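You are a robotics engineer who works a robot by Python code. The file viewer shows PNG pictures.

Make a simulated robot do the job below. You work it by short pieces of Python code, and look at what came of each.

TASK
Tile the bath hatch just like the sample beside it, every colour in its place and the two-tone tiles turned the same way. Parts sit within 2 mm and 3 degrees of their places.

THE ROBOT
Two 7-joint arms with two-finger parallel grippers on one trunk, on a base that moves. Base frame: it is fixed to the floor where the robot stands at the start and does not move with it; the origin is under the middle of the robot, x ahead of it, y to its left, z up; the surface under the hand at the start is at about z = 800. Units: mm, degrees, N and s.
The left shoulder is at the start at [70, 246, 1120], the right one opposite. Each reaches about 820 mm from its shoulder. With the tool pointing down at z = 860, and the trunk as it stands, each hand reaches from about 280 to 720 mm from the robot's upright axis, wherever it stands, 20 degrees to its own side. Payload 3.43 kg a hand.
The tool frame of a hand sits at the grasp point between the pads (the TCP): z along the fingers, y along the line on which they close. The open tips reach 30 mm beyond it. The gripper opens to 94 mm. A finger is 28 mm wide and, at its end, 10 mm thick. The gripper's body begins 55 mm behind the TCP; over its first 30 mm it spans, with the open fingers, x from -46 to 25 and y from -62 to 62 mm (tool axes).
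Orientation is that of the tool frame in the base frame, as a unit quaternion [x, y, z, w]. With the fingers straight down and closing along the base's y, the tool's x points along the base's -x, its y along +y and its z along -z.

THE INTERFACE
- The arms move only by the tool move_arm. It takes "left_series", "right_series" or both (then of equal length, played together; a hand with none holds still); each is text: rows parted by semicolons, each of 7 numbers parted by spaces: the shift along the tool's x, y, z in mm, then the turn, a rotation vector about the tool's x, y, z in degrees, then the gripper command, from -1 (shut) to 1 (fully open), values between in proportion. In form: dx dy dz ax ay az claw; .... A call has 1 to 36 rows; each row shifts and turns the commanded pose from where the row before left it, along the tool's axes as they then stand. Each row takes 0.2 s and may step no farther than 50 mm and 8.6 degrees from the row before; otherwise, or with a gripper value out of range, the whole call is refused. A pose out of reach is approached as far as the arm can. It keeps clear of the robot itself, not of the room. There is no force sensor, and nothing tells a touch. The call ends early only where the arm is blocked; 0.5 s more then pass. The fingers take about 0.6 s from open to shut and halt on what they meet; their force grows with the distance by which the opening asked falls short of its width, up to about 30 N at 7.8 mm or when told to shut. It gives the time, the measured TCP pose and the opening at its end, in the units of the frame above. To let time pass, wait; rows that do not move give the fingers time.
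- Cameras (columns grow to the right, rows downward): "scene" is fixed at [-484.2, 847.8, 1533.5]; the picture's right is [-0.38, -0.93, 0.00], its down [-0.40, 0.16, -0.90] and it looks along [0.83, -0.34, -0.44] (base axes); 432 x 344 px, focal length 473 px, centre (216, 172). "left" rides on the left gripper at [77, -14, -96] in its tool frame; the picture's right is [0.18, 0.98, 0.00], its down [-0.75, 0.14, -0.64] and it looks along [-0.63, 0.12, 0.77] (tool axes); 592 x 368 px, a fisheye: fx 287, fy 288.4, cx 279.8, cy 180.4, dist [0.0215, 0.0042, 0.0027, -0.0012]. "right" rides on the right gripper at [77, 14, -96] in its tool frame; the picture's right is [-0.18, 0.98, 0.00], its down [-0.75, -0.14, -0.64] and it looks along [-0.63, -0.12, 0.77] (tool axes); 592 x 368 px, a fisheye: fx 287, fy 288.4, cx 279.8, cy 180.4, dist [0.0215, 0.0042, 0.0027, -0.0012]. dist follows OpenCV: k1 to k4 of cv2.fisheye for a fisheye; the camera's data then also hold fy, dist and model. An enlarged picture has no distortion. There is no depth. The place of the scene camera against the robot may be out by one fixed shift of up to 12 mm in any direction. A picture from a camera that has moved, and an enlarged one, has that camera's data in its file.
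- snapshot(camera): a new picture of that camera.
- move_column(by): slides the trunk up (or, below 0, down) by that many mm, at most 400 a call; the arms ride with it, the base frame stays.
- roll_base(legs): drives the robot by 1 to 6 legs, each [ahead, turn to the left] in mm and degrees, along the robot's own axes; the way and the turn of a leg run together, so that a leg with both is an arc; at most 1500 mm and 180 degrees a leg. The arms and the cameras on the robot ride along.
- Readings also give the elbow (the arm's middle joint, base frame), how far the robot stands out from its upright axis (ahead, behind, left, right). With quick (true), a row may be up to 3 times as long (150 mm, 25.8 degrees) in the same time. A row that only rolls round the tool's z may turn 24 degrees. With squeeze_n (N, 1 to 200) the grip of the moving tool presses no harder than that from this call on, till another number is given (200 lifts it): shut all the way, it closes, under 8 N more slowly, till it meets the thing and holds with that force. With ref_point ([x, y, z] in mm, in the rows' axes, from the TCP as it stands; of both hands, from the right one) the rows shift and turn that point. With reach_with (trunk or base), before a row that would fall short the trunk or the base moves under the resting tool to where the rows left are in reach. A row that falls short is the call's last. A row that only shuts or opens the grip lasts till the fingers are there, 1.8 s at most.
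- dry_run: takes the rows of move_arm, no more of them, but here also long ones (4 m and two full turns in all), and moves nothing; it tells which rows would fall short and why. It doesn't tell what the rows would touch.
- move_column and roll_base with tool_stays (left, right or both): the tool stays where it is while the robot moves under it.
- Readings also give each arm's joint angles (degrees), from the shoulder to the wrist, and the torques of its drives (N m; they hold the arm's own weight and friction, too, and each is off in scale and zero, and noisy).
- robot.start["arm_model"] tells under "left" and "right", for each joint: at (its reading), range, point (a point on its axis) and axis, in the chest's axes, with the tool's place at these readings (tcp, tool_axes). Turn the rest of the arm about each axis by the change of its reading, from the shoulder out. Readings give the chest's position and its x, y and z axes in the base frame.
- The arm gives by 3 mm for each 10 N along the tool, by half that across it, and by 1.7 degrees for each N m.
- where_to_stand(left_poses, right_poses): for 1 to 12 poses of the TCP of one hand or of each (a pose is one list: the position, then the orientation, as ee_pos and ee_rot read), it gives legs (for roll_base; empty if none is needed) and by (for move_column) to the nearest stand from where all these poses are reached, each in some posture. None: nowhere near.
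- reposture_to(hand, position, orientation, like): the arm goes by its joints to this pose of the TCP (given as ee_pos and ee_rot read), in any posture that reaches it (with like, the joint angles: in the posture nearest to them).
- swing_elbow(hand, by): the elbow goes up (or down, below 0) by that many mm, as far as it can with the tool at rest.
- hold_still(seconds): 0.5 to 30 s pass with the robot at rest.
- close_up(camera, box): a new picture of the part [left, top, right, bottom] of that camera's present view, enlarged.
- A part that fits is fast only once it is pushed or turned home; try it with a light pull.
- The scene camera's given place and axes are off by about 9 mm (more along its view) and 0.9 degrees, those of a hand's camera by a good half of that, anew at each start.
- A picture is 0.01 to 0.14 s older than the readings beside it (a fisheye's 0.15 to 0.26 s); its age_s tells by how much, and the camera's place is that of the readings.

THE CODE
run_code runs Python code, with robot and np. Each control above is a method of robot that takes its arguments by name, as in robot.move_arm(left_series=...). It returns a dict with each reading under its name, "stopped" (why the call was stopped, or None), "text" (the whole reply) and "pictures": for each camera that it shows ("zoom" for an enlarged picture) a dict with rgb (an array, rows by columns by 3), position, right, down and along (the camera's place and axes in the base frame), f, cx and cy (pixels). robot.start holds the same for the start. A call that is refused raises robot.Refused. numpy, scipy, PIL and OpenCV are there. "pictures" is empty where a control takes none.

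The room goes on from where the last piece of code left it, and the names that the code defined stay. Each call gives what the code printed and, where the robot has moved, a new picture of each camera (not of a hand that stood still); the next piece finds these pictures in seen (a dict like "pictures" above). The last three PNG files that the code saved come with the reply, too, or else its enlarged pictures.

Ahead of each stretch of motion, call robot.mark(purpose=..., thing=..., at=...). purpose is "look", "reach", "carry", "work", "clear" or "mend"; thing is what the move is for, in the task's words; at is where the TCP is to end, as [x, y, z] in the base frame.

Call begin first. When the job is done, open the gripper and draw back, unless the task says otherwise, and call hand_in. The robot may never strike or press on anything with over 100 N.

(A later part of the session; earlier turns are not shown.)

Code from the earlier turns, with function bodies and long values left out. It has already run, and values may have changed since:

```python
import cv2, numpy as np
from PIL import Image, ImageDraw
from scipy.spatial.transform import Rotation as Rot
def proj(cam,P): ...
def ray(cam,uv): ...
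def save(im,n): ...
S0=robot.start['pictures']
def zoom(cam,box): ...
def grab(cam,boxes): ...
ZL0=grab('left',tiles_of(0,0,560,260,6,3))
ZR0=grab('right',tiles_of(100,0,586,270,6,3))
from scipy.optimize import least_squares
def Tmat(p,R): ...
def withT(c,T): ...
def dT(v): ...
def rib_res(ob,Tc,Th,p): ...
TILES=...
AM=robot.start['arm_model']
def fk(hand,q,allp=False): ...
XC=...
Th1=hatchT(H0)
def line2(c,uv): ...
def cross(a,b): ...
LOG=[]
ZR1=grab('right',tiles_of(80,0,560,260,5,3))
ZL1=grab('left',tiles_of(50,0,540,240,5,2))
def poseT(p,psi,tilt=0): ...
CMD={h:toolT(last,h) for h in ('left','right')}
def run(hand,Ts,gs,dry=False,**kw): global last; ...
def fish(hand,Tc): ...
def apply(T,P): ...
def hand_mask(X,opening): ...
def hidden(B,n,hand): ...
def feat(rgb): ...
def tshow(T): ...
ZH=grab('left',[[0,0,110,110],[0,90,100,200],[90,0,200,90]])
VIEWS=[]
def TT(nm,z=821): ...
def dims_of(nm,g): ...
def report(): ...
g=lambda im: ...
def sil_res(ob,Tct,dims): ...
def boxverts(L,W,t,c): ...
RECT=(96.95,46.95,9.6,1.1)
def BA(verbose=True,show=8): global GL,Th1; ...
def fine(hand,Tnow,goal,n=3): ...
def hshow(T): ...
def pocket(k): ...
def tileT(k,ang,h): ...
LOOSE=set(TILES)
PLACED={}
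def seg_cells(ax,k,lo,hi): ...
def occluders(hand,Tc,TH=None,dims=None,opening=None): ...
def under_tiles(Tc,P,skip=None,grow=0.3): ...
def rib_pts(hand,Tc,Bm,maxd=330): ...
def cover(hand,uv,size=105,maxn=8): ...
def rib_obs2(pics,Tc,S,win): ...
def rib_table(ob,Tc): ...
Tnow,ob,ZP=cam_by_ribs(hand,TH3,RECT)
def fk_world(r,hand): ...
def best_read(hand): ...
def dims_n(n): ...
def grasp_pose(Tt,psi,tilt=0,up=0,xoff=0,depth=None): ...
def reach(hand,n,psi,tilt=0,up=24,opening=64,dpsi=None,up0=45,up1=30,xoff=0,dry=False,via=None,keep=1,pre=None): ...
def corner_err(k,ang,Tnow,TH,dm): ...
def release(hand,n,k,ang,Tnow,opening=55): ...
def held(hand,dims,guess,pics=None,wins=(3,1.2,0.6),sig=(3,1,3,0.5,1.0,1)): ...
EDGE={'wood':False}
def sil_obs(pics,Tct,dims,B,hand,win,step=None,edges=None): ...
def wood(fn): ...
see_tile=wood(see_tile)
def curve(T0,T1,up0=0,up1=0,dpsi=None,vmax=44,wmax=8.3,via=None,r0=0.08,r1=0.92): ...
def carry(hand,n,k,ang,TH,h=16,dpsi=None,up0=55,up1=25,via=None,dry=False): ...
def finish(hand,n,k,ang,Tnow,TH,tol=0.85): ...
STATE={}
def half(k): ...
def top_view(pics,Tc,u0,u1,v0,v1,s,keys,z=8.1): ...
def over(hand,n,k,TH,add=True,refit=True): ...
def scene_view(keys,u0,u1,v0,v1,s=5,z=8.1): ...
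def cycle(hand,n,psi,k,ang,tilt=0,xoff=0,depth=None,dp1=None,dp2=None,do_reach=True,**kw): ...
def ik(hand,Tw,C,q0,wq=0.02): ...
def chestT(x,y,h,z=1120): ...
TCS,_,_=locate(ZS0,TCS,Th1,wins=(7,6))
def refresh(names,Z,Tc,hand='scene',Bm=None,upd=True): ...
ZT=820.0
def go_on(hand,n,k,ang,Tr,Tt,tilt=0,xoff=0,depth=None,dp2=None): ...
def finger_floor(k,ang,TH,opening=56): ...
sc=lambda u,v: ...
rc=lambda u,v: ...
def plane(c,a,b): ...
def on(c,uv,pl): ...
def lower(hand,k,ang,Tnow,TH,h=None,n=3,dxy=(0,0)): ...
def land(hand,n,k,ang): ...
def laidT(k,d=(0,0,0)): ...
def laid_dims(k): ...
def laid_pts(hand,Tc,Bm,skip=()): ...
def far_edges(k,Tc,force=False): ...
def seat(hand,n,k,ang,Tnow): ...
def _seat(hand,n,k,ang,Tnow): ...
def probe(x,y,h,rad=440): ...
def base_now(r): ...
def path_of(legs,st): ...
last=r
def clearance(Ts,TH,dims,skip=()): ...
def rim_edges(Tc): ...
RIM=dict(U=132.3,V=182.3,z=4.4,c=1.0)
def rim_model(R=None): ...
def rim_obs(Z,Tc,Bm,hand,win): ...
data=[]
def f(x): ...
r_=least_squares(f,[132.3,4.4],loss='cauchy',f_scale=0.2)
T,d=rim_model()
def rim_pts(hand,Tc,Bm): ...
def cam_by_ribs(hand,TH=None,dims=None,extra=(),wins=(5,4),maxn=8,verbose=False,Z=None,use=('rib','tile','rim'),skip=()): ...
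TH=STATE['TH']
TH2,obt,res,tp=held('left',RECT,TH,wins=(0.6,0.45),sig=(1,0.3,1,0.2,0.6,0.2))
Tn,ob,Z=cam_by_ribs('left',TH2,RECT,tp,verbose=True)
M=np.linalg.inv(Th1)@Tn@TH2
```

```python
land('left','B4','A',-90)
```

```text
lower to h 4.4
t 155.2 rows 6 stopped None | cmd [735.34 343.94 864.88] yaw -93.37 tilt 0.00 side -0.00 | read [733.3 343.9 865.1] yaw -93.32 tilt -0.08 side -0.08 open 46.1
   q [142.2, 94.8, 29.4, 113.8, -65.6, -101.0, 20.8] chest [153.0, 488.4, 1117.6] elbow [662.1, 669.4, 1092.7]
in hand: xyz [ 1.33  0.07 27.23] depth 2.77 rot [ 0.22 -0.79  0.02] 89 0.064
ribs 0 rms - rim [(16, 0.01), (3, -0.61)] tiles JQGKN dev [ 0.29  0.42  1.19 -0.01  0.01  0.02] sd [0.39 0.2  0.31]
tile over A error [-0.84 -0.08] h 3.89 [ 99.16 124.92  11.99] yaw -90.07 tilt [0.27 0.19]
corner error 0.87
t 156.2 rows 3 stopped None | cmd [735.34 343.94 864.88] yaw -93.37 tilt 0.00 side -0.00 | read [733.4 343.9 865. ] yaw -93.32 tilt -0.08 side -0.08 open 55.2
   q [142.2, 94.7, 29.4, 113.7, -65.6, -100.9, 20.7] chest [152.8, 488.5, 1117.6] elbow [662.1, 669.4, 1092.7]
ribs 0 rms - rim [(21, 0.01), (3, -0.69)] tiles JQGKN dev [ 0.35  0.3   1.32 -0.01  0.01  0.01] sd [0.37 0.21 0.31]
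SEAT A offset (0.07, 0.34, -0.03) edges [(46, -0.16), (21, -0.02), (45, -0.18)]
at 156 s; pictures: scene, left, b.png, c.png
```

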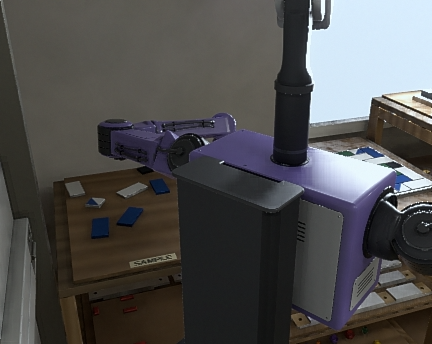

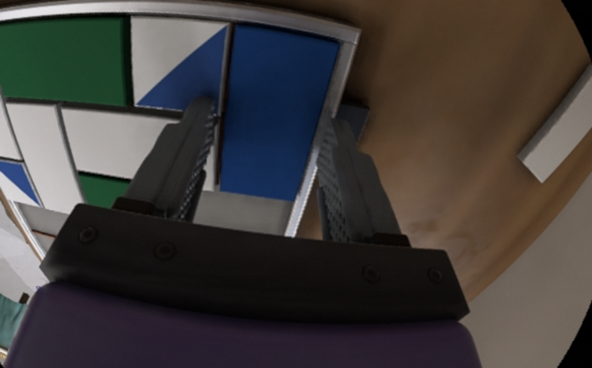

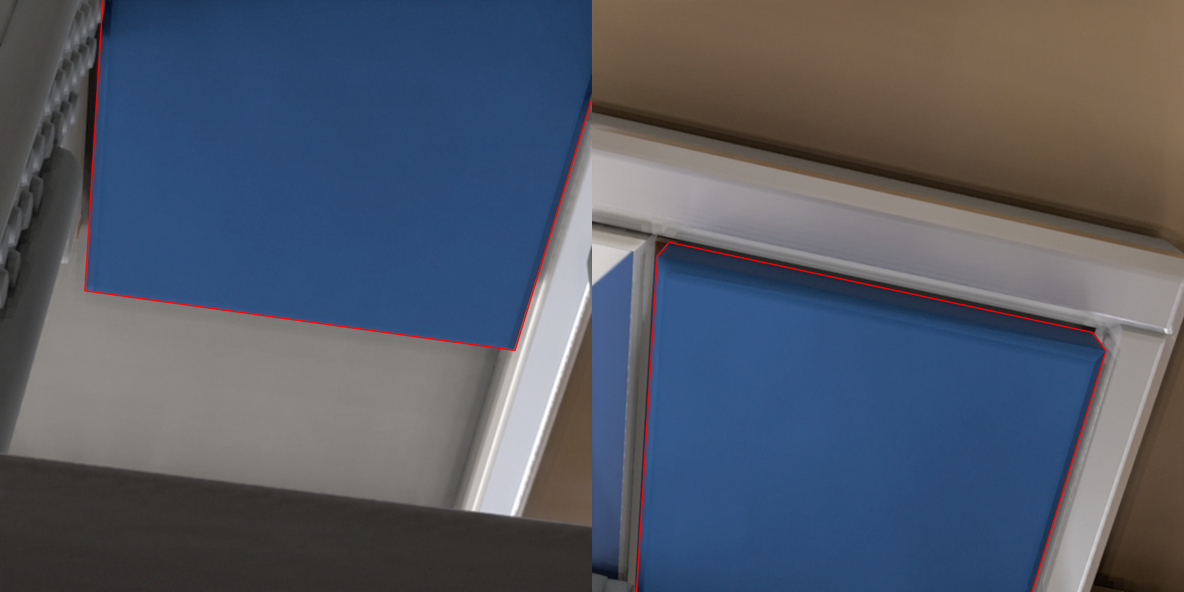

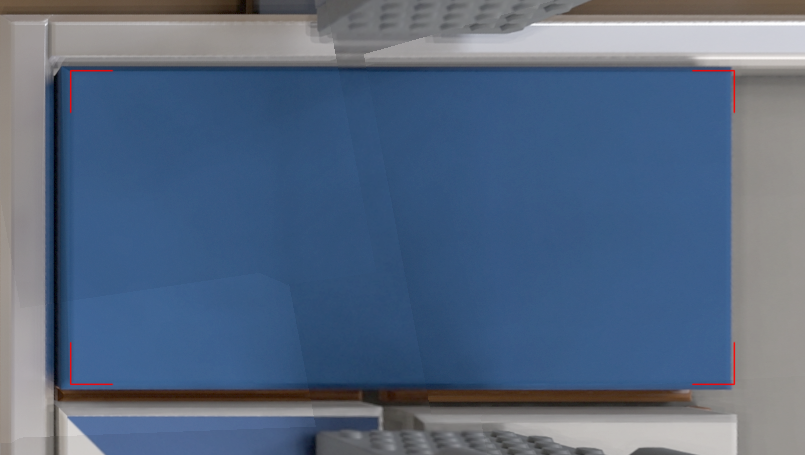

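```python
zw1=zoom('scene',[0,170,110,258]);zw2=zoom('scene',[0,0,432,344])
save(g(np.hstack([cv2.resize(zw1['rgb'],None,fx=1.5,fy=1.5),cv2.resize(zw2['rgb'],None,fx=1.5,fy=1.5)])),'a.png')
import os,glob
fs=sorted(glob.glob('*_left.png')+glob.glob('*_right.png'));print(len(fs),fs[:14])
print(Image.open(fs[6]).info)
```

```text
4 ['m_left.png', 'm_right.png', 'o_left.png', 'o_right.png']
Traceback (most recent call last):
  File "code90", line 6, in <module>
    print(Image.open(fs[6]).info)
                     ~~^^^
IndexError: list index out of range
at 156 s; pictures: a.png
```

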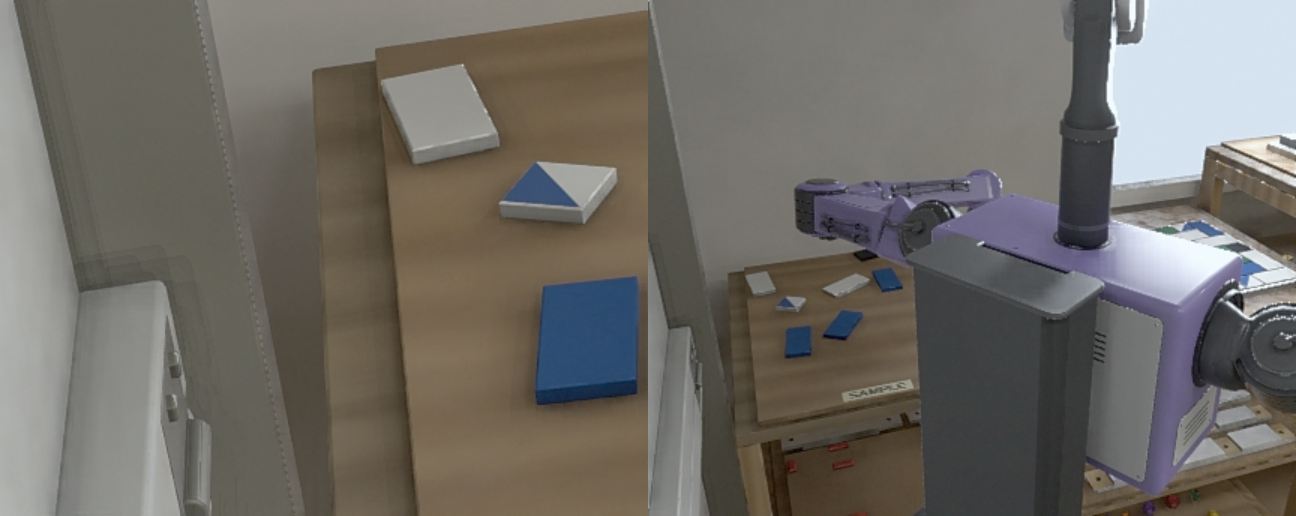

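```python
c=withT(zw1,TCS);cl=withT(S0['left'],VIEWS[0]['Tc'])
for uv in ((1225,480),(1165,395),(1240,400),(1215,345)):
    print(uv,'post edge',cross(line2(c,[255/1.5,275/1.5]),line2(cl,np.array(uv)/2.2)).round(),'post/door junction',cross(line2(c,[60/1.5,200/1.5]),line2(cl,np.array(uv)/2.2)).round())
for x in (450,520,580):
    print(x,[ (lambda d:(c['position']+d*(x-c['position'][0])/d[0]).round().tolist())(ray(c,np.array(p)/1.5)) for p in ((165,283),(80,291),(205,430))])
save(g(cv2.resize(ZL0[5]['rgb'],None,fx=1,fy=1)),'a.png')
zl=withT(ZL0[11],VIEWS[0]['Tc']);save(g(np.hstack([ZL0[5]['rgb'],ZL0[11]['rgb']])),'a.png')
CL=Tmat(last['chest position'],np.array(last['chest axes']).T)
def elbow_set(hand,Tw,C):
    out=[]
    for j2 in (10,30,50,70,90,110,130,145):
        for j1,j3 in ((165,0),(120,50),(80,80),(160,-60),(140,100)):
            q,e=ik(hand,Tw,C,np.array([j1,j2,j3,90,-30,-80,0.]),0.05)
            if e<0.5: out.append((*apply(C,fk(hand,q,True)[1][3]).round(),*q.round()))
    out=np.array(sorted(set(out),key=lambda o:o[1]));return out[[0,len(out)//4,len(out)//2,3*len(out)//4,-1]]
for n,ps in (('B1',-10),('B2',-34),('TT3',-32),('W3',-63)): print(n);print(elbow_set('left',grasp_pose(TT(n,ZT),ps),CL))
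```

```text
(1225, 480) post edge [612. 877.] post/door junction [636. 947.]
(1165, 395) post edge [607. 877.] post/door junction [630. 946.]
(1240, 400) post edge [554. 875.] post/door junction [570. 941.]
(1215, 345) post edge [536. 875.] post/door junction [549. 939.]
450 [[450.0, 903.0, 1026.0], [450.0, 930.0, 1029.0], [450.0, 899.0, 962.0]]
520 [[520.0, 907.0, 988.0], [520.0, 937.0, 991.0], [520.0, 903.0, 920.0]]
580 [[580.0, 910.0, 955.0], [580.0, 942.0, 959.0], [580.0, 907.0, 883.0]]
B1
[[ 652.  486. 1255.  130.   35.  -82.  120. -122.   55.   70.]
 [ 652.  486. 1255.  130.   35.  -82.  120. -122.   55.   70.]
 [ 598.  601. 1326.  168.   37.  -91.  120.   37.  -30.  -59.]
 [ 531.  706. 1323.   20.  145.   81.  120.  -27.  -31.   -6.]
 [ 531.  706. 1323.   20.  145.   81.  120.  -27.  -31.   -6.]]
B2
[[ 591.  585. 1336.  168.   34.  -75.  123.   15.  -25.  -51.]
 [ 492.  808. 1204.   64.  141.   83.  123.  -66.  -70.   26.]
 [ 486.  814. 1188.   69.  142.   81.  123.  -67.  -74.   27.]
 [ 464.  829. 1113.   89.  145.   76.  123.  -70.  -93.   34.]
 [ 464.  829. 1114.   89.  145.   76.  123.  -70.  -92.   33.]]
TT3
[[ 645.  607. 1266.  160.   51.  -77.   86.   27.  -49.  -50.]
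 [ 557.  785. 1172.   67.  126.   82.   86.  -52.  -76.    6.]
 [ 533.  801. 1070.  104.  131.   75.   86.  -67. -103.   18.]
 [ 538.  802. 1101.   93.  129.   76.   86.  -63.  -95.   15.]
 [ 536.  802. 1091.   97.  130.   76.   86.  -64.  -97.   16.]]
W3
[[ 646.  619. 1259.  166.   54.  -56.   84.   -7.  -51.  -43.]
 [ 611.  747. 1138.   74.  112.   86.   84.  -57.  -85.   -6.]
 [ 600.  754. 1074.  109.  115.   67.   84.  -66. -102.    1.]
 [ 602.  755. 1087.  103.  114.   70.   84.  -64.  -98.   -0.]
 [ 601.  755. 1084.  104.  115.   70.   84.  -65.  -99.   -0.]]
at 156 s; pictures: a.png
```

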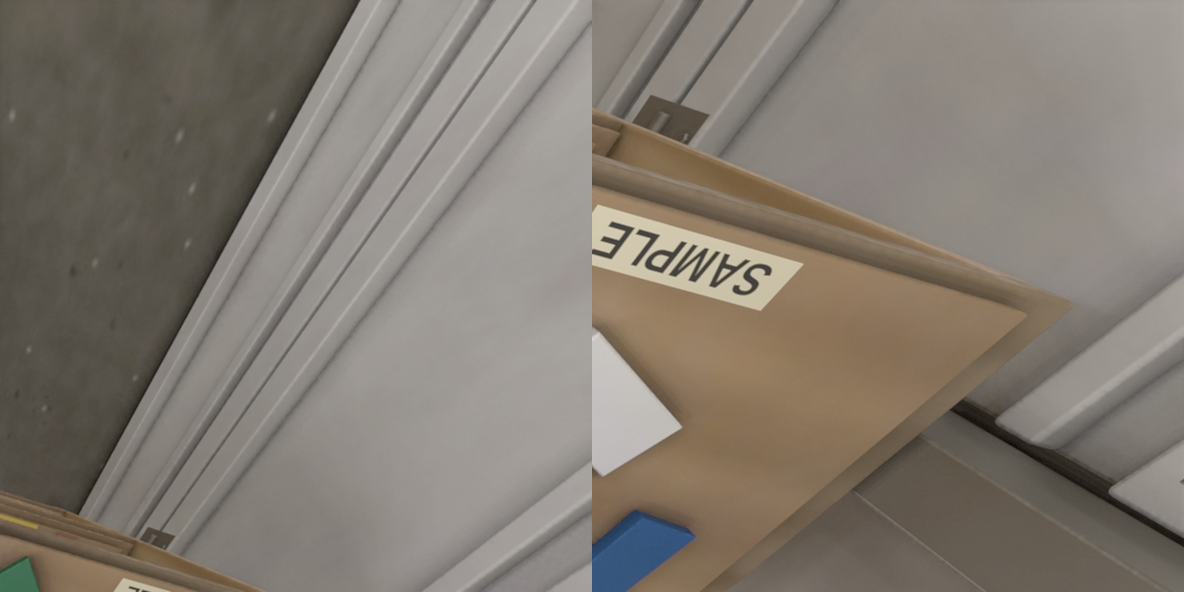

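```python
def jac(hand,q):
    m=AM[hand];T=np.eye(4);A=[];Pp=[]
    for i in range(7):
        p=np.array(m['point'][i]);a=np.array(m['axis'][i]);a=a/np.linalg.norm(a);Pp.append(T[:3,:3]@p+T[:3,3]);A.append(T[:3,:3]@a)
        R=Rot.from_rotvec(a*np.radians(q[i]-m['at'][i])).as_matrix();T=T@Tmat(p-R@p,R)
    E=T@Tmat(m['tcp'],np.array(m['tool_axes']).T);A=np.array(A);Pp=np.array(Pp)
    return E,np.vstack([np.cross(A,E[:3,3]-Pp).T,A.T]),Pp
def follow(hand,q,C,Ts,W=np.ones(7),kl=0.0,marg=20,kc=0.0,sub=3):
    q=np.array(q,float);rg=np.array(AM[hand]['range']);Ci=np.linalg.inv(C);el=[];mid=rg.mean(1);hw=(rg[:,1]-rg[:,0])/2
    for a,b in zip(Ts[:-1],Ts[1:]):
        D=np.linalg.inv(a)@b;rv=Rot.from_matrix(D[:3,:3]).as_rotvec(degrees=True)
        for s in range(1,sub+1):
            T=Ci@a@dT(np.r_[D[:3,3],rv]*s/sub)
            for it in range(2):
                E,J,Pp=jac(hand,q);e=np.r_[T[:3,3]-E[:3,3],Rot.from_matrix(T[:3,:3]@E[:3,:3].T).as_rotvec()]
                w=W*np.where((q>rg[:,1]-2)|(q<rg[:,0]+2),1e-3,1);Jp=(w[:,None]*J.T)@np.linalg.inv((J*w)@J.T+1e-6*np.eye(6));dq=np.degrees(Jp@e)
                if it==0:
                    z=-kl*(np.maximum(0,q-(rg[:,1]-marg))-np.maximum(0,rg[:,0]+marg-q))-kc*(q-mid)/hw*100;dq+=(np.eye(7)-Jp@J)@z
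                q=q+dq
        el.append(apply(C,jac(hand,q)[2][3]))
    return q,np.array(el)
MV=[]
L_=[l for l in LOG if 'left_ee_pos' in l]
for a,b in zip(L_[:-1],L_[1:]):
    for h in ('left','right'):
        if np.linalg.norm(np.subtract(a[h+'_ee_pos'],b[h+'_ee_pos']))>90 and np.allclose(a['chest axes'],b['chest axes'],atol=0.01) and b['clock']-a['clock']<5.5:
            C=Tmat(b['chest position'],np.array(b['chest axes']).T);Ts=curve(C@fk(h,a[h+'_joint angles']),C@fk(h,b[h+'_joint angles']),45,30,r0=0.13,r1=0.88)
            MV.append((h,a[h+'_joint angles'],C,Ts+[Ts[-1]]*3,np.array(b[h+'_joint angles']),np.array(b[h+'_elbow'])))
print(len(MV))
for kw in (dict(),dict(kl=0.1),dict(kl=0.3,marg=25),dict(kc=0.005),dict(kl=0.1,kc=0.005)):
    print(kw,[int(np.linalg.norm(follow(h,q,C,Ts,**kw)[1][-1]-el)) for h,q,C,Ts,q1,el in MV])
```

```text
24
{} [1, 2, 4, 2, 71, 5, 2, 2, 3, 8, 61, 2, 2, 6, 16, 5, 25, 3, 3, 10, 3, 3, 10, 3]
{'kl': 0.1} [5, 2, 4, 2, 51, 5, 2, 2, 6, 5, 14, 1, 2, 6, 4, 5, 8, 3, 3, 10, 3, 3, 10, 3]
{'kl': 0.3, 'marg': 25} [25, 2, 4, 5, 7, 9, 2, 2, 36, 9, 14, 2, 3, 2, 9, 11, 10, 7, 3, 10, 3, 3, 10, 1]
{'kc': 0.005} [5, 4, 4, 2, 64, 9, 3, 8, 10, 16, 8, 2, 4, 10, 14, 43, 15, 16, 2, 21, 3, 3, 14, 4]
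{'kl': 0.1, 'kc': 0.005} [1, 4, 4, 2, 58, 8, 3, 8, 2, 12, 18, 2, 4, 10, 15, 43, 15, 17, 2, 21, 3, 3, 14, 4]
at 156 s; pictures: none, as the robot has not moved
```

```python
best=min(((np.mean([np.linalg.norm(follow(h,q,C,Ts,kl=kl,marg=mg,sub=2)[1][-1]-el) for h,q,C,Ts,q1,el in MV]),kl,mg) for kl in (0.15,0.4) for mg in (18,22,26)));print(best)
KW=dict(kl=best[1],marg=best[2],sub=2)
def wall_gap(el):
    dpost=np.hypot(np.maximum(0,np.maximum(545-el[:,0],el[:,0]-615)),np.maximum(0,875-el[:,1]));return float(np.minimum(dpost,np.where(el[:,0]>615,900,930)-el[:,1]).min()-78)
def swing(hand,q,C,dz):
    q=np.array(q,float);E0=fk(hand,q);z0=jac(hand,q)[2][3][2];rg=np.array(AM[hand]['range'])
    for it in range(400):
        E,J,Pp=jac(hand,q);n=np.linalg.svd(J)[2][-1];d=(jac(hand,q+n*0.1)[2][3][2]-Pp[3][2])
        if abs(d)<0.01 or Pp[3][2]-z0>dz: break
        q2=q+n*np.sign(d)*1.0
        if (q2>rg[:,1]-3).any(): break
        E,J,_=jac(hand,q2);q=q2+np.degrees(np.linalg.pinv(J)@np.r_[E0[:3,3]-E[:3,3],Rot.from_matrix(E0[:3,:3]@E[:3,:3].T).as_rotvec()])
    return q
def simulate(seq,q,T):
    for it in seq:
        if it=='swing': q=swing('left',q,CL,400);print('  swing ->',q.round(),apply(CL,jac('left',q)[2][3]).round());continue
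        n,ps,ti,k,ang=it;G=grasp_pose(TT(n,ZT),ps,ti);Ts=curve(T,G,45,50);q1,el=follow('left',q,CL,Ts+[G]*8,**KW)
        Tp=poseT(tileT(k,ang,5)[:3,3]+[0,0,26],ang-3.3,ti);Ts=curve(G,Tp,55,35);q,el2=follow('left',q1,CL,Ts+[Tp]*10,**KW);T=Tp
        print(n,'pick q',q1.round(),'elbow',el[-1].round(),'gap',round(min(wall_gap(el),wall_gap(el2))),'| ',k,q.round(),el2[-1].round())
J_=dict(W5=('W5',-109.4,0,'P',-90),K1=('K1',12.4,11,'T',0),TT3=('TT3',-31.7,0,'M',0),W4=('W4',4.2,7,'B',0),W3=('W3',-62.8,0,'S',-90),B3=('B3',-1.3,0,'I',0),B2=('B2',-34.2,0,'L',0),B1=('B1',-10.3,0,'O',0))
q=np.array(last['left_joint angles'])
simulate([J_[n] for n in ('W5','K1','TT3','W4','W3','B3','B2','B1')],q,CMD['left']);print()
simulate([J_['W5'],J_['K1'],'swing']+[J_[n] for n in ('TT3','W4','W3','B3','B2','B1')],q,CMD['left'])
```

```text
(np.float64(6.039848480894531), 0.4, 18)
W5 pick q [110.  65.  34.  50. -34. -82. -50.] elbow [ 692.  547. 1142.] gap 132 |  P [120.  27.  38.  92. -42. -65.  29.] [ 620.  386. 1229.]
K1 pick q [122.  69.   5.  43. -26. -66.  49.] elbow [ 690.  579. 1149.] gap 179 |  T [130.  -3.  22.  93. -26. -50. 117.] [ 494.  324. 1284.]
TT3 pick q [153.  50. -76.  86.  37. -50. -55.] elbow [ 652.  587. 1261.] gap 198 |  M [125.  -9.  -5.  79.  27. -55.  69.] [ 484.  304. 1259.]
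W4 pick q [152.  72. -67.  44.  27. -65.  -5.] elbow [ 671.  647. 1166.] gap 155 |  B [138.  -6. -23. 113.  40. -32.  25.] [ 489.  350. 1315.]
W3 pick q [153.  48. -56.  84.  13. -49. -57.] elbow [ 652.  572. 1265.] gap 219 |  S [141.  -8.   8. 109.  13. -37. -14.] [ 458.  346. 1323.]
B3 pick q [139.  37. -46.  87.  27. -48.   6.] elbow [ 647.  497. 1268.] gap 302 |  I [130.  -7.  -9.  88.  29. -50.  59.] [ 491.  319. 1278.]
B2 pick q [158.  31. -73. 123.  38. -28. -69.] elbow [ 601.  546. 1330.] gap 224 |  L [139.  -9.  -5. 107.  29. -40.  54.] [ 464.  339. 1314.]
B1 pick q [154.  37. -87. 120.  61. -38. -73.] elbow [ 622.  555. 1308.] gap 210 |  O [147. -10.  -1. 122.  28. -30.  52.] [ 444.  364. 1342.]

W5 pick q [110.  65.  34.  50. -34. -82. -50.] elbow [ 692.  547. 1142.] gap 132 |  P [120.  27.  38.  92. -42. -65.  29.] [ 620.  386. 1229.]
K1 pick q [122.  69.   5.  43. -26. -66.  49.] elbow [ 690.  579. 1149.] gap 179 |  T [130.  -3.  22.  93. -26. -50. 117.] [ 494.  324. 1284.]
  swing -> [133. -11.  15.  93. -11. -45. 105.] [ 454.  316. 1290.]
TT3 pick q [153.  50. -76.  86.  37. -50. -55.] elbow [ 652.  588. 1261.] gap 190 |  M [125.  -9.  -5.  79.  27. -55.  69.] [ 484.  304. 1259.]
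W4 pick q [152.  72. -67.  44.  27. -65.  -5.] elbow [ 671.  647. 1166.] gap 155 |  B [138.  -6. -23. 113.  40. -32.  25.] [ 489.  350. 1315.]
W3 pick q [153.  48. -56.  84.  13. -49. -57.] elbow [ 652.  572. 1265.] gap 219 |  S [141.  -8.   8. 109.  13. -37. -14.] [ 458.  346. 1323.]
B3 pick q [139.  37. -46.  87.  27. -48.   6.] elbow [ 647.  497. 1268.] gap 302 |  I [130.  -7.  -9.  88.  29. -50.  59.] [ 491.  319. 1278.]
B2 pick q [158.  31. -73. 123.  38. -28. -69.] elbow [ 601.  546. 1330.] gap 224 |  L [139.  -9.  -5. 107.  29. -40.  54.] [ 464.  339. 1314.]
B1 pick q [154.  37. -87. 120.  61. -38. -73.] elbow [ 622.  555. 1308.] gap 210 |  O [147. -10.  -1. 122.  28. -30.  52.] [ 444.  364. 1342.]
at 156 s; pictures: none, as the robot has not moved
```

```python
_run=run
def run(hand,Ts,gs,dry=False,**kw):
    if dry and hand=='left' and len(Ts)>5:
        C=Tmat(last['chest position'],np.array(last['chest axes']).T);q,el=follow(hand,last['left_joint angles'],C,Ts,**KW);gp=wall_gap(el)
        print('   predicted elbow',el[-1].round(),'wall gap',round(gp))
        if gp<60: return 'elbow too near the wall'
    return _run(hand,Ts,gs,dry,**kw)
DEPTH=3.8
cycle('left','W5',-109.4,'P',-90,up0=40,up1=30)
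```

```text
reach W5 12 rows, clearance (15.6, 'hatch')
   predicted elbow [ 691.  554. 1151.] wall gap 132
t 158.7 rows 12 stopped None | cmd [965.  382.  870.2] yaw -109.40 tilt 0.00 side 0.00 | read [961.8 382.2 868.8] yaw -109.22 tilt 0.25 side -0.04 open 64.3
   q [116.4, 65.8, 30.7, 52.0, -34.3, -83.8, -48.6] chest [151.4, 488.7, 1119.9] elbow [690.8, 553.8, 1155.7]
tile W5 [962.68 381.35 819.87] yaw -109.48 tilt [0. 0.] moved [-2.3 -0.6 -0.1] edges [46, 21, 21, 46] rms 0.118
t 160.7 rows 7 stopped None | cmd [965.94 381.05 847.04] yaw -109.63 tilt -0.23 side 0.06 | read [962.9 381.2 846. ] yaw -109.38 tilt -0.04 side -0.25 open 46.1
   q [110.9, 64.2, 31.5, 49.5, -32.2, -80.5, -51.5] chest [151.4, 488.5, 1119.9] elbow [694.5, 543.1, 1147.5]
in hand: xyz [-0.26  0.06 25.76] depth 4.24 rot [ 0.17 -0.1  -0.14] 89 0.025
carry W5 to P 18 rows, clearance (6.0, 'hatch') top 893
   predicted elbow [ 611.  386. 1243.] wall gap 233
t 164.4 rows 18 stopped None | cmd [570.75 104.5  873.85] yaw -93.13 tilt 0.00 side 0.00 | read [568.  103.7 874.5] yaw -92.92 tilt 0.25 side -0.24 open 46.1
   q [122.3, 26.0, 36.4, 93.3, -39.3, -64.5, 28.6] chest [153.2, 487.7, 1119.6] elbow [613.9, 387.4, 1243.1]
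in hand: xyz [-0.27  0.06 25.84] depth 4.16 rot [ 0.15 -0.16 -0.17] 85 0.04
ribs 22 rms 0.036 rim [(25, -0.14), (18, -0.07), (20, 0.13)] tiles HED dev [ 1.09 -0.97  0.24 -0.04  0.04  0.08] sd [0.1  0.29 0.16]
tile over P error [-3.37  0.19] h 17.09 [ -53.37 -124.81   25.19] yaw -89.86 tilt [ 0.34 -0.01]
at 164 s; pictures: scene, left, a.png, b.png
```

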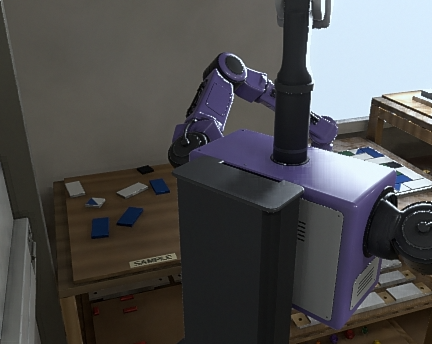

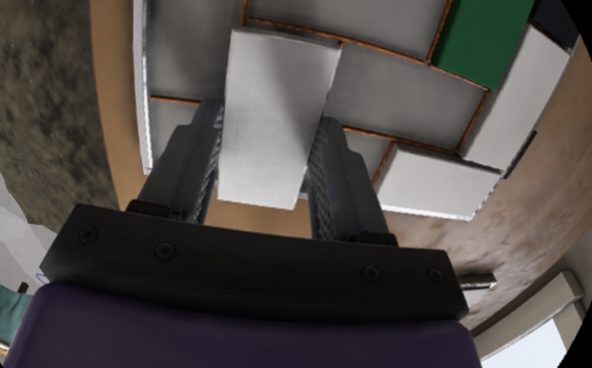

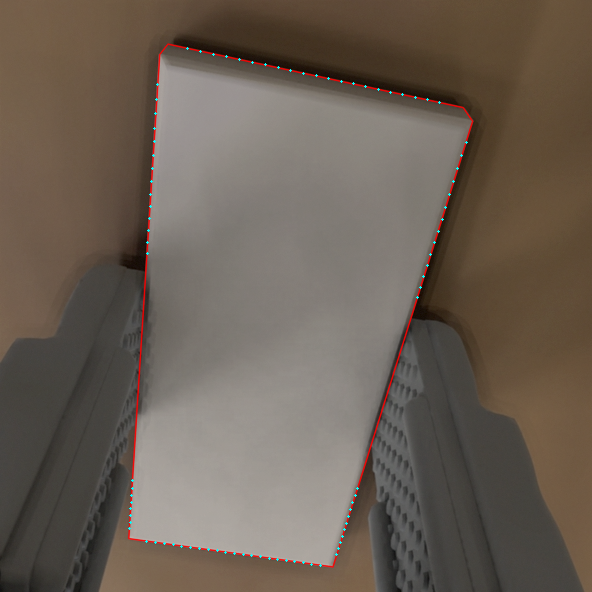

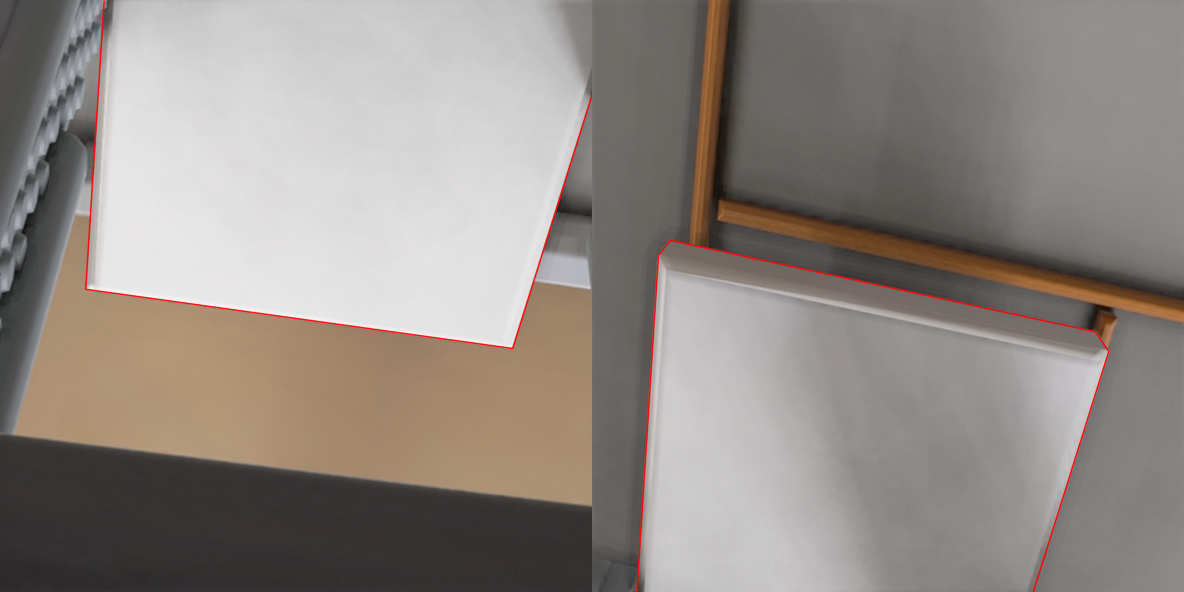

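```python
CMD['left'][:3,3]+=[-2.7,-0.1,-0.3]
land('left','W5','P',-90)
```

```text
lower to h 2.7
t 165.9 rows 6 stopped None | cmd [570.96 104.12 859.17] yaw -93.23 tilt -0.00 side -0.00 | read [572.  103.8 860.2] yaw -92.92 tilt 0.25 side -0.24 open 46.1
   q [120.0, 26.2, 36.8, 92.3, -41.1, -63.7, 28.4] chest [151.9, 488.4, 1118.1] elbow [618.5, 383.6, 1231.8]
in hand: xyz [-0.3   0.05 25.81] depth 4.19 rot [ 0.14 -0.09 -0.15] 87 0.071
ribs 13 rms 0.062 rim [(22, -0.08), (18, -0.31), (20, 0.1)] tiles HED dev [ 0.15  0.36  0.15  0.06 -0.05  0.06] sd [0.1  0.14 0.19]
tile over P error [ 0.75 -0.47] h 2.3 [ -49.25 -125.47   10.4 ] yaw -89.92 tilt [ 0.39 -0.09]
corner error 0.8
t 166.9 rows 3 stopped None | cmd [570.96 104.12 859.17] yaw -93.23 tilt -0.00 side -0.00 | read [571.1 103.5 859.2] yaw -92.92 tilt 0.25 side -0.24 open 55.1
   q [119.9, 26.2, 36.8, 92.1, -41.1, -63.6, 28.3] chest [151.9, 488.5, 1118.1] elbow [614.4, 383.7, 1229.9]
ribs 10 rms 0.044 rim [(21, -0.16), (20, -0.06), (33, 0.04)] tiles HED dev [ 0.24  0.17  0.27 -0.04  0.02  0.03] sd [0.1  0.29 0.18]
SEAT P offset (-0.71, -1.07, -0.21) edges [(42, -0.11), (21, 0.05), (42, -0.1)]
at 167 s; pictures: scene, left, b.png, c.png
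```

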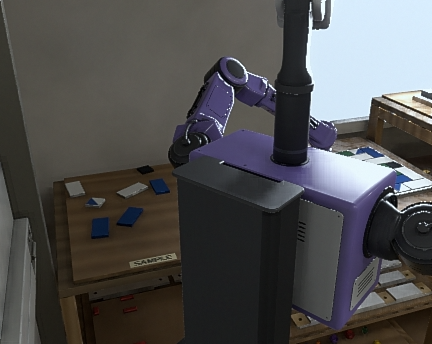

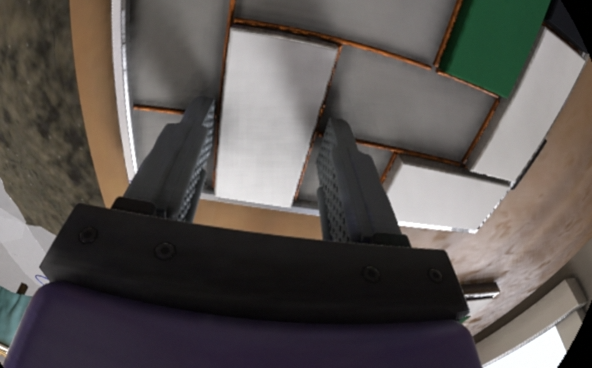

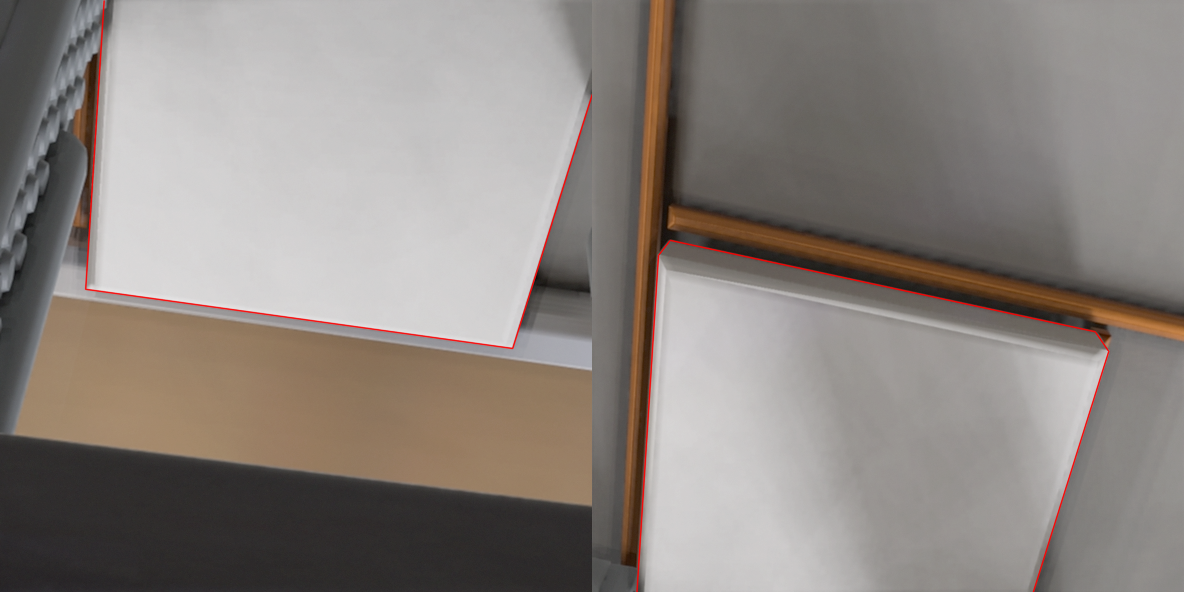

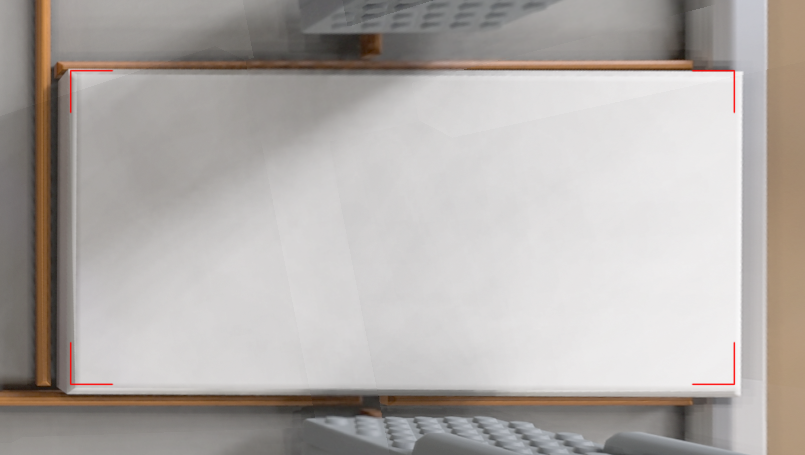

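```python
TILES['K1']=(1037,521.5,12.4)
for n in ('B3','W3','W4','TT3','B1','B2'): x,y,a=TILES[n];TILES[n]=(x-1.2,y-0.5,a)
d=_run('left',[CMD['left'],poseT([800,400,900],-30,5),grasp_pose(TT('K1',ZT),12.4,11)],64,dry=True);print(d)
if d.startswith('every'):
    r=reach('left','K1',12.4,11,up=27,up0=40,up1=35)
    if r: ok,Tr,Tt=see_tile('left','K1',12.4);print(ok)
```

```text
every row is in reach
reach K1 21 rows, clearance (8.4, 'hatch')
   predicted elbow [ 686.  583. 1167.] wall gap 187
t 171.2 rows 21 stopped None | cmd [1031.41  520.27  872.65] yaw 12.40 tilt 11.00 side 0.00 | read [1034.6  521.7  872.1] yaw 12.36 tilt 10.64 side 0.23 open 64.2
   q [127.6, 64.5, -6.8, 43.7, -16.9, -66.9, 46.1] chest [151.9, 488.6, 1117.7] elbow [688.7, 570.3, 1170.3]
tile K1 [1039.    522.58  819.86] yaw 12.25 tilt [0. 0.] moved [ 2.   1.1 -0.1] edges [44, 44, 44, 44] rms 0.023
True
at 171 s; pictures: scene, left, a.png
```

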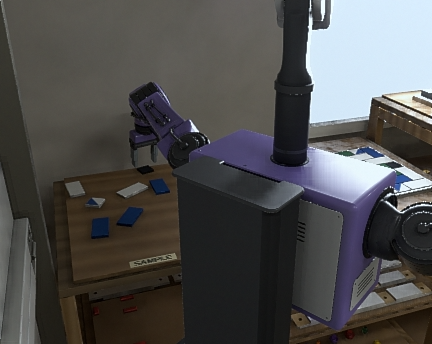

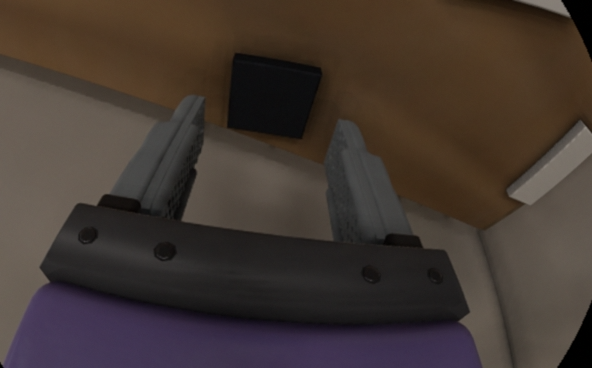

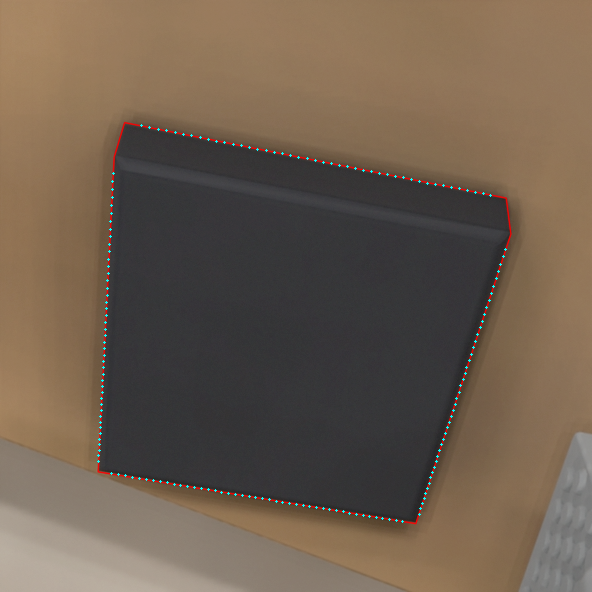

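```python
CMD['left'][:3,3]+=[1.0,0.3,0]
go_on('left','K1','T',0,Tr,Tt,tilt=11,depth=3.6)
```

```text
t 173.3 rows 7 stopped None | cmd [1031.87  520.09  846.23] yaw 12.31 tilt 11.34 side -0.20 | read [1031.4  520.6  845.1] yaw 12.44 tilt 11.17 side -0.29 open 45.7
   q [123.1, 64.9, -5.0, 44.3, -16.8, -62.4, 44.7] chest [152.1, 488.6, 1117.7] elbow [689.2, 567.3, 1161.2]
in hand: xyz [-1.95  0.07 26.08] depth 3.92 rot [ 0.48 11.51 -0.  ] 87 0.054
carry K1 to T 22 rows, clearance (6.0, 'hatch') top 892
   predicted elbow [ 462.  323. 1296.] wall gap 228
t 177.9 rows 22 stopped None | cmd [512.34  82.48 873.26] yaw -3.32 tilt 11.51 side 0.00 | read [512.8  80.5 875.6] yaw -2.99 tilt 11.59 side 0.07 open 45.7
   q [134.3, -9.3, 17.4, 94.1, -15.0, -47.1, 110.4] chest [152.4, 488.1, 1119.3] elbow [461.4, 322.7, 1299.6]
in hand: xyz [-1.95  0.06 26.05] depth 3.95 rot [ 0.42 11.5   0.02] 87 0.017
ribs 22 rms 0.024 rim [(12, 0.05)] tiles P dev [ 0.36  0.88  0.88 -0.12  0.1   0.1 ] sd [0.17 0.14 0.22]
tile over T error [ 0.56 -0.08] h 17.01 [ -99.44 -150.08   25.11] yaw 0.27 tilt [-0.05  0.68]
at 178 s; pictures: scene, left, a.png, b.png
```

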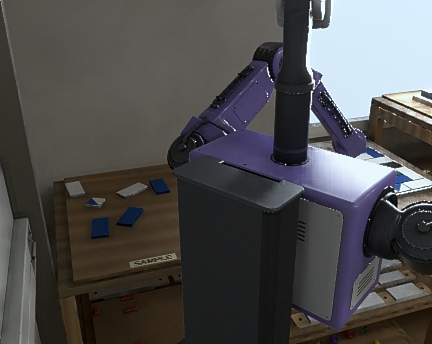

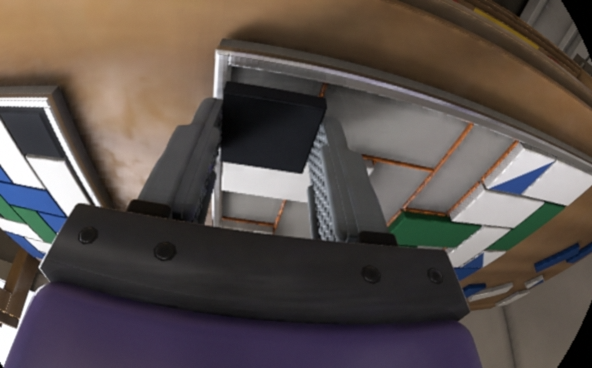

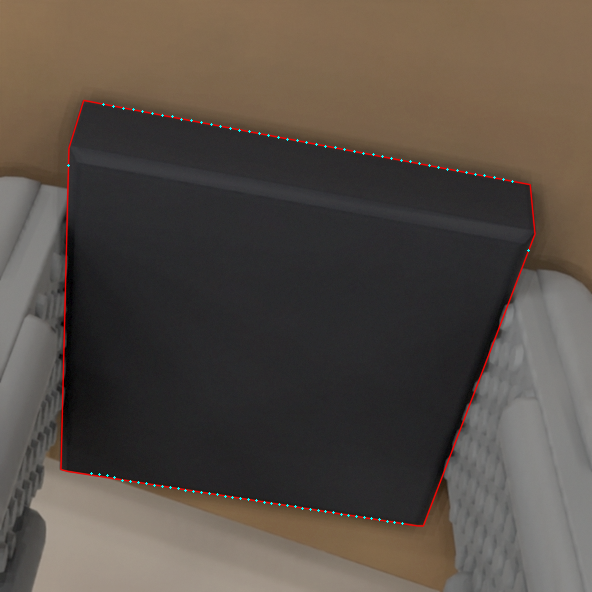

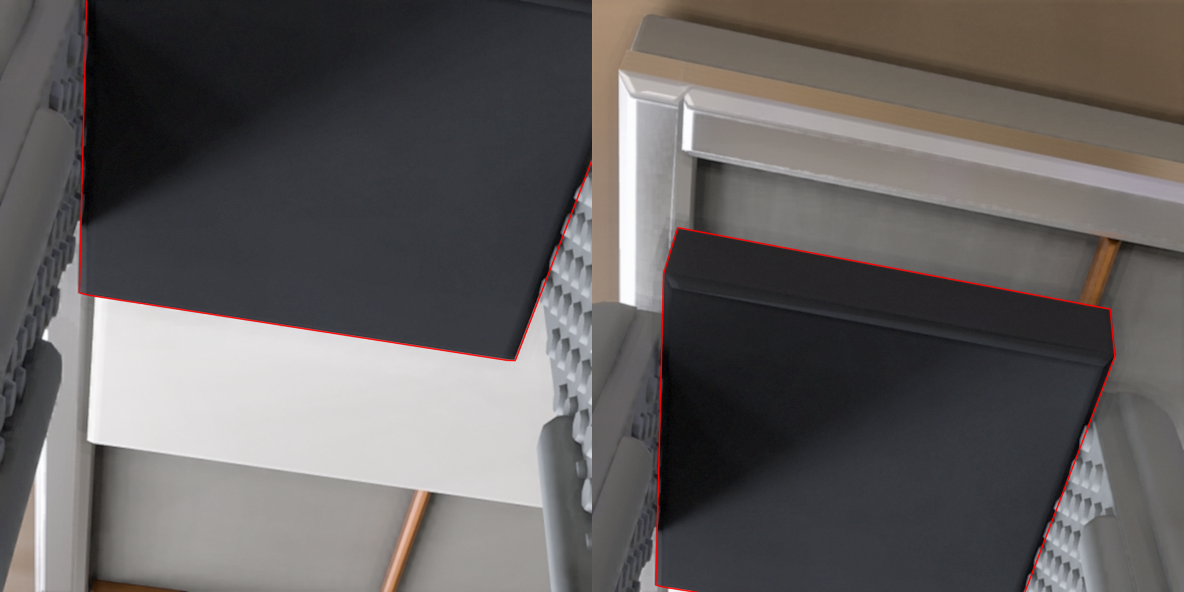

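```python
land('left','K1','T',0)
```

```text
lower to h 5.92
t 179.1 rows 6 stopped None | cmd [512.07  82.52 862.17] yaw -3.51 tilt 11.51 side 0.00 | read [512.3  82.2 863.7] yaw -3.57 tilt 11.49 side 0.01 open 45.7
   q [132.9, -10.0, 16.9, 93.9, -15.7, -45.4, 110.0] chest [152.6, 488.0, 1119.3] elbow [459.5, 318.4, 1294.3]
in hand: xyz [-1.78  0.18 25.85] depth 4.15 rot [ 0.38 11.16  0.34] 87 0.052
ribs 21 rms 0.012 rim [(4, 0.02)] tiles P dev [ 1.09  0.31  0.52 -0.12  0.06  0.06] sd [0.16 0.24 0.22]
tile over T error [-0.94  0.19] h 5.45 [-100.94 -149.81   13.55] yaw -0.24 tilt [-0.07  0.62]
corner error 1.05
t 180.1 rows 3 stopped None | cmd [512.07  82.52 862.17] yaw -3.51 tilt 11.51 side 0.00 | read [512.2  82.  863.6] yaw -3.57 tilt 11.49 side 0.01 open 54.8
   q [132.9, -10.0, 16.9, 93.9, -15.7, -45.5, 110.0] chest [152.5, 488.1, 1119.3] elbow [460.0, 315.8, 1293.0]
ribs 17 rms 0.014 rim [(18, 0.03)] tiles P dev [ 1.06 -0.12  0.81 -0.11  0.04  0.06] sd [0.19 0.19 0.22]
SEAT T offset (0.25, 0.08, -0.65) edges [(22, -0.07), (19, -0.01), (22, -0.03)]
at 180 s; pictures: scene, left, b.png, c.png
```

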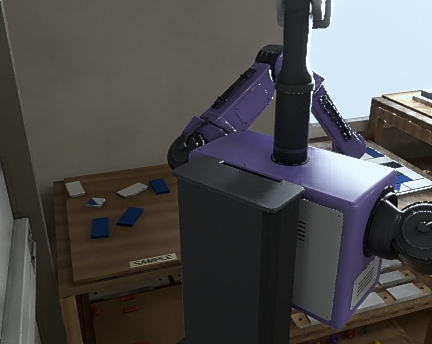

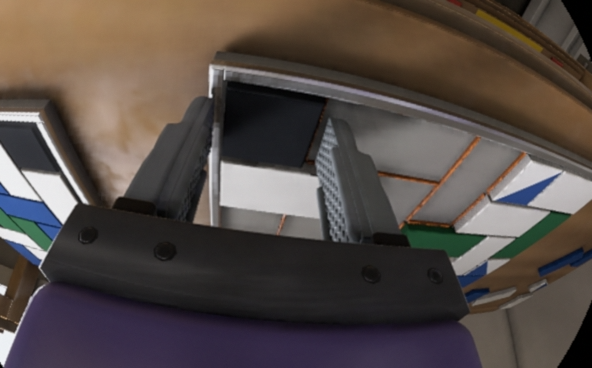

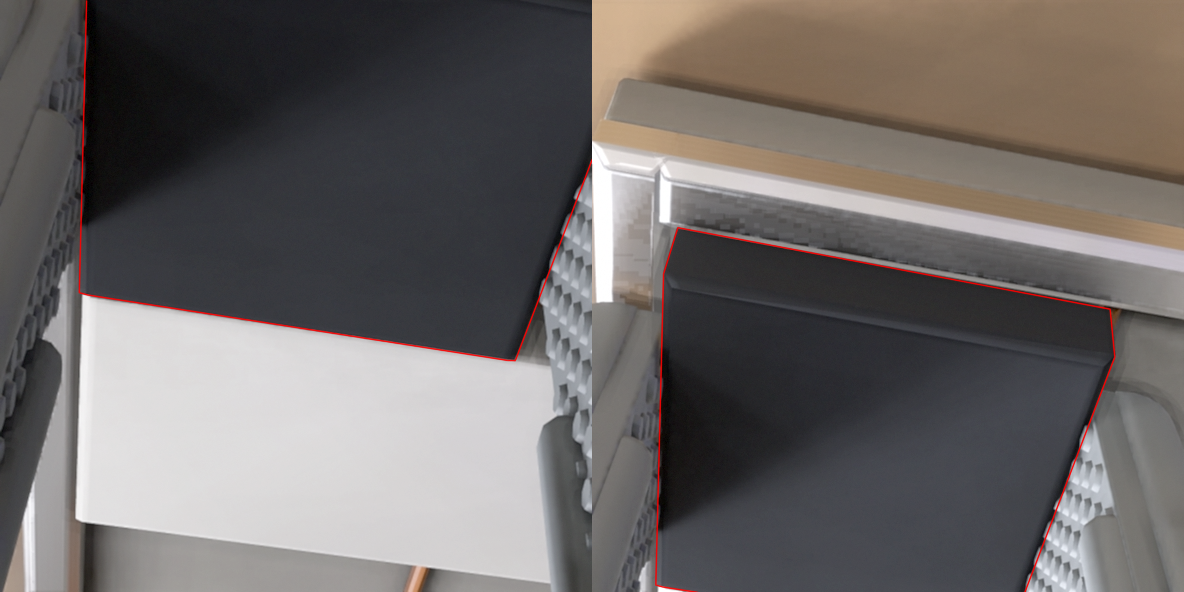

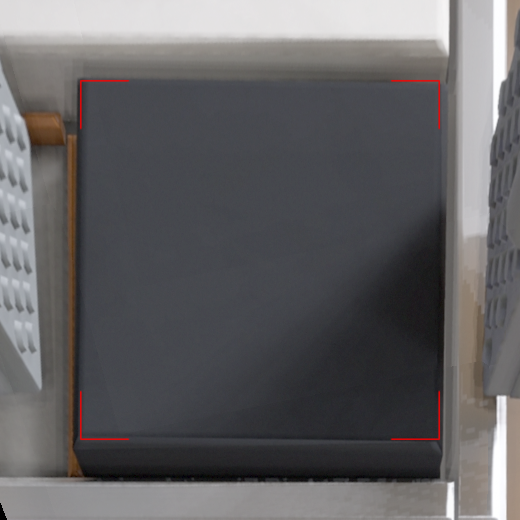

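```python
cycle('left','TT3',-31.7,'M',0,up0=45,up1=30)
```

```text
reach TT3 23 rows, clearance (9.9, 'hatch')
   predicted elbow [ 643.  588. 1278.] wall gap 194
t 184.8 rows 23 stopped None | cmd [857.8 726.5 870.2] yaw -31.70 tilt 0.00 side 0.00 | read [859.1 727.1 870.4] yaw -31.69 tilt -0.19 side -0.17 open 63.8
   q [155.5, 47.2, -77.7, 86.5, 35.4, -53.2, -52.8] chest [152.4, 487.3, 1117.6] elbow [644.8, 587.3, 1276.1]
tile TT3 [858.76 725.54 820.31] yaw -31.60 tilt [0. 0.] moved [ 1.  -1.   0.3] edges [44, 44, 44, 44] rms 0.052
t 186.7 rows 7 stopped None | cmd [857.73 725.19 846.59] yaw -31.66 tilt 0.23 side 0.12 | read [857.5 725.7 846.3] yaw -31.69 tilt 0.25 side -0.05 open 45.8
   q [153.3, 49.9, -75.8, 86.2, 36.6, -49.9, -55.3] chest [152.5, 488.8, 1118.5] elbow [653.9, 586.9, 1263.0]
in hand: xyz [-0.89  0.04 26.11] depth 3.89 rot [-0.07  0.62  0.04] 96 0.015
carry TT3 to M 22 rows, clearance (5.9, 'hatch') top 893
   predicted elbow [ 463.  299. 1262.] wall gap 218
t 191.2 rows 22 stopped None | cmd [618.4   76.44 874.21] yaw -3.31 tilt 0.00 side 0.00 | read [618.8  75.9 875.8] yaw -3.32 tilt -0.45 side -0.24 open 45.8
   q [126.4, -12.6, -8.4, 79.5, 35.0, -57.3, 65.4] chest [153.8, 488.7, 1119.8] elbow [471.6, 297.5, 1262.8]
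in hand: xyz [-0.86  0.07 25.97] depth 4.03 rot [-0.05  0.56  0.04] 92 0.039
ribs 24 rms 0.04 rim [(15, 0.05)] tiles KHENP dev [ 1.04 -0.64 -0.14 -0.01 -0.    0.04] sd [0.17 0.1  0.2 ]
tile over M error [-0.76 -0.61] h 17.49 [  -0.76 -150.61   25.59] yaw -0.00 tilt [-1.12 -0.23]
at 191 s; pictures: scene, left, a.png, b.png
```

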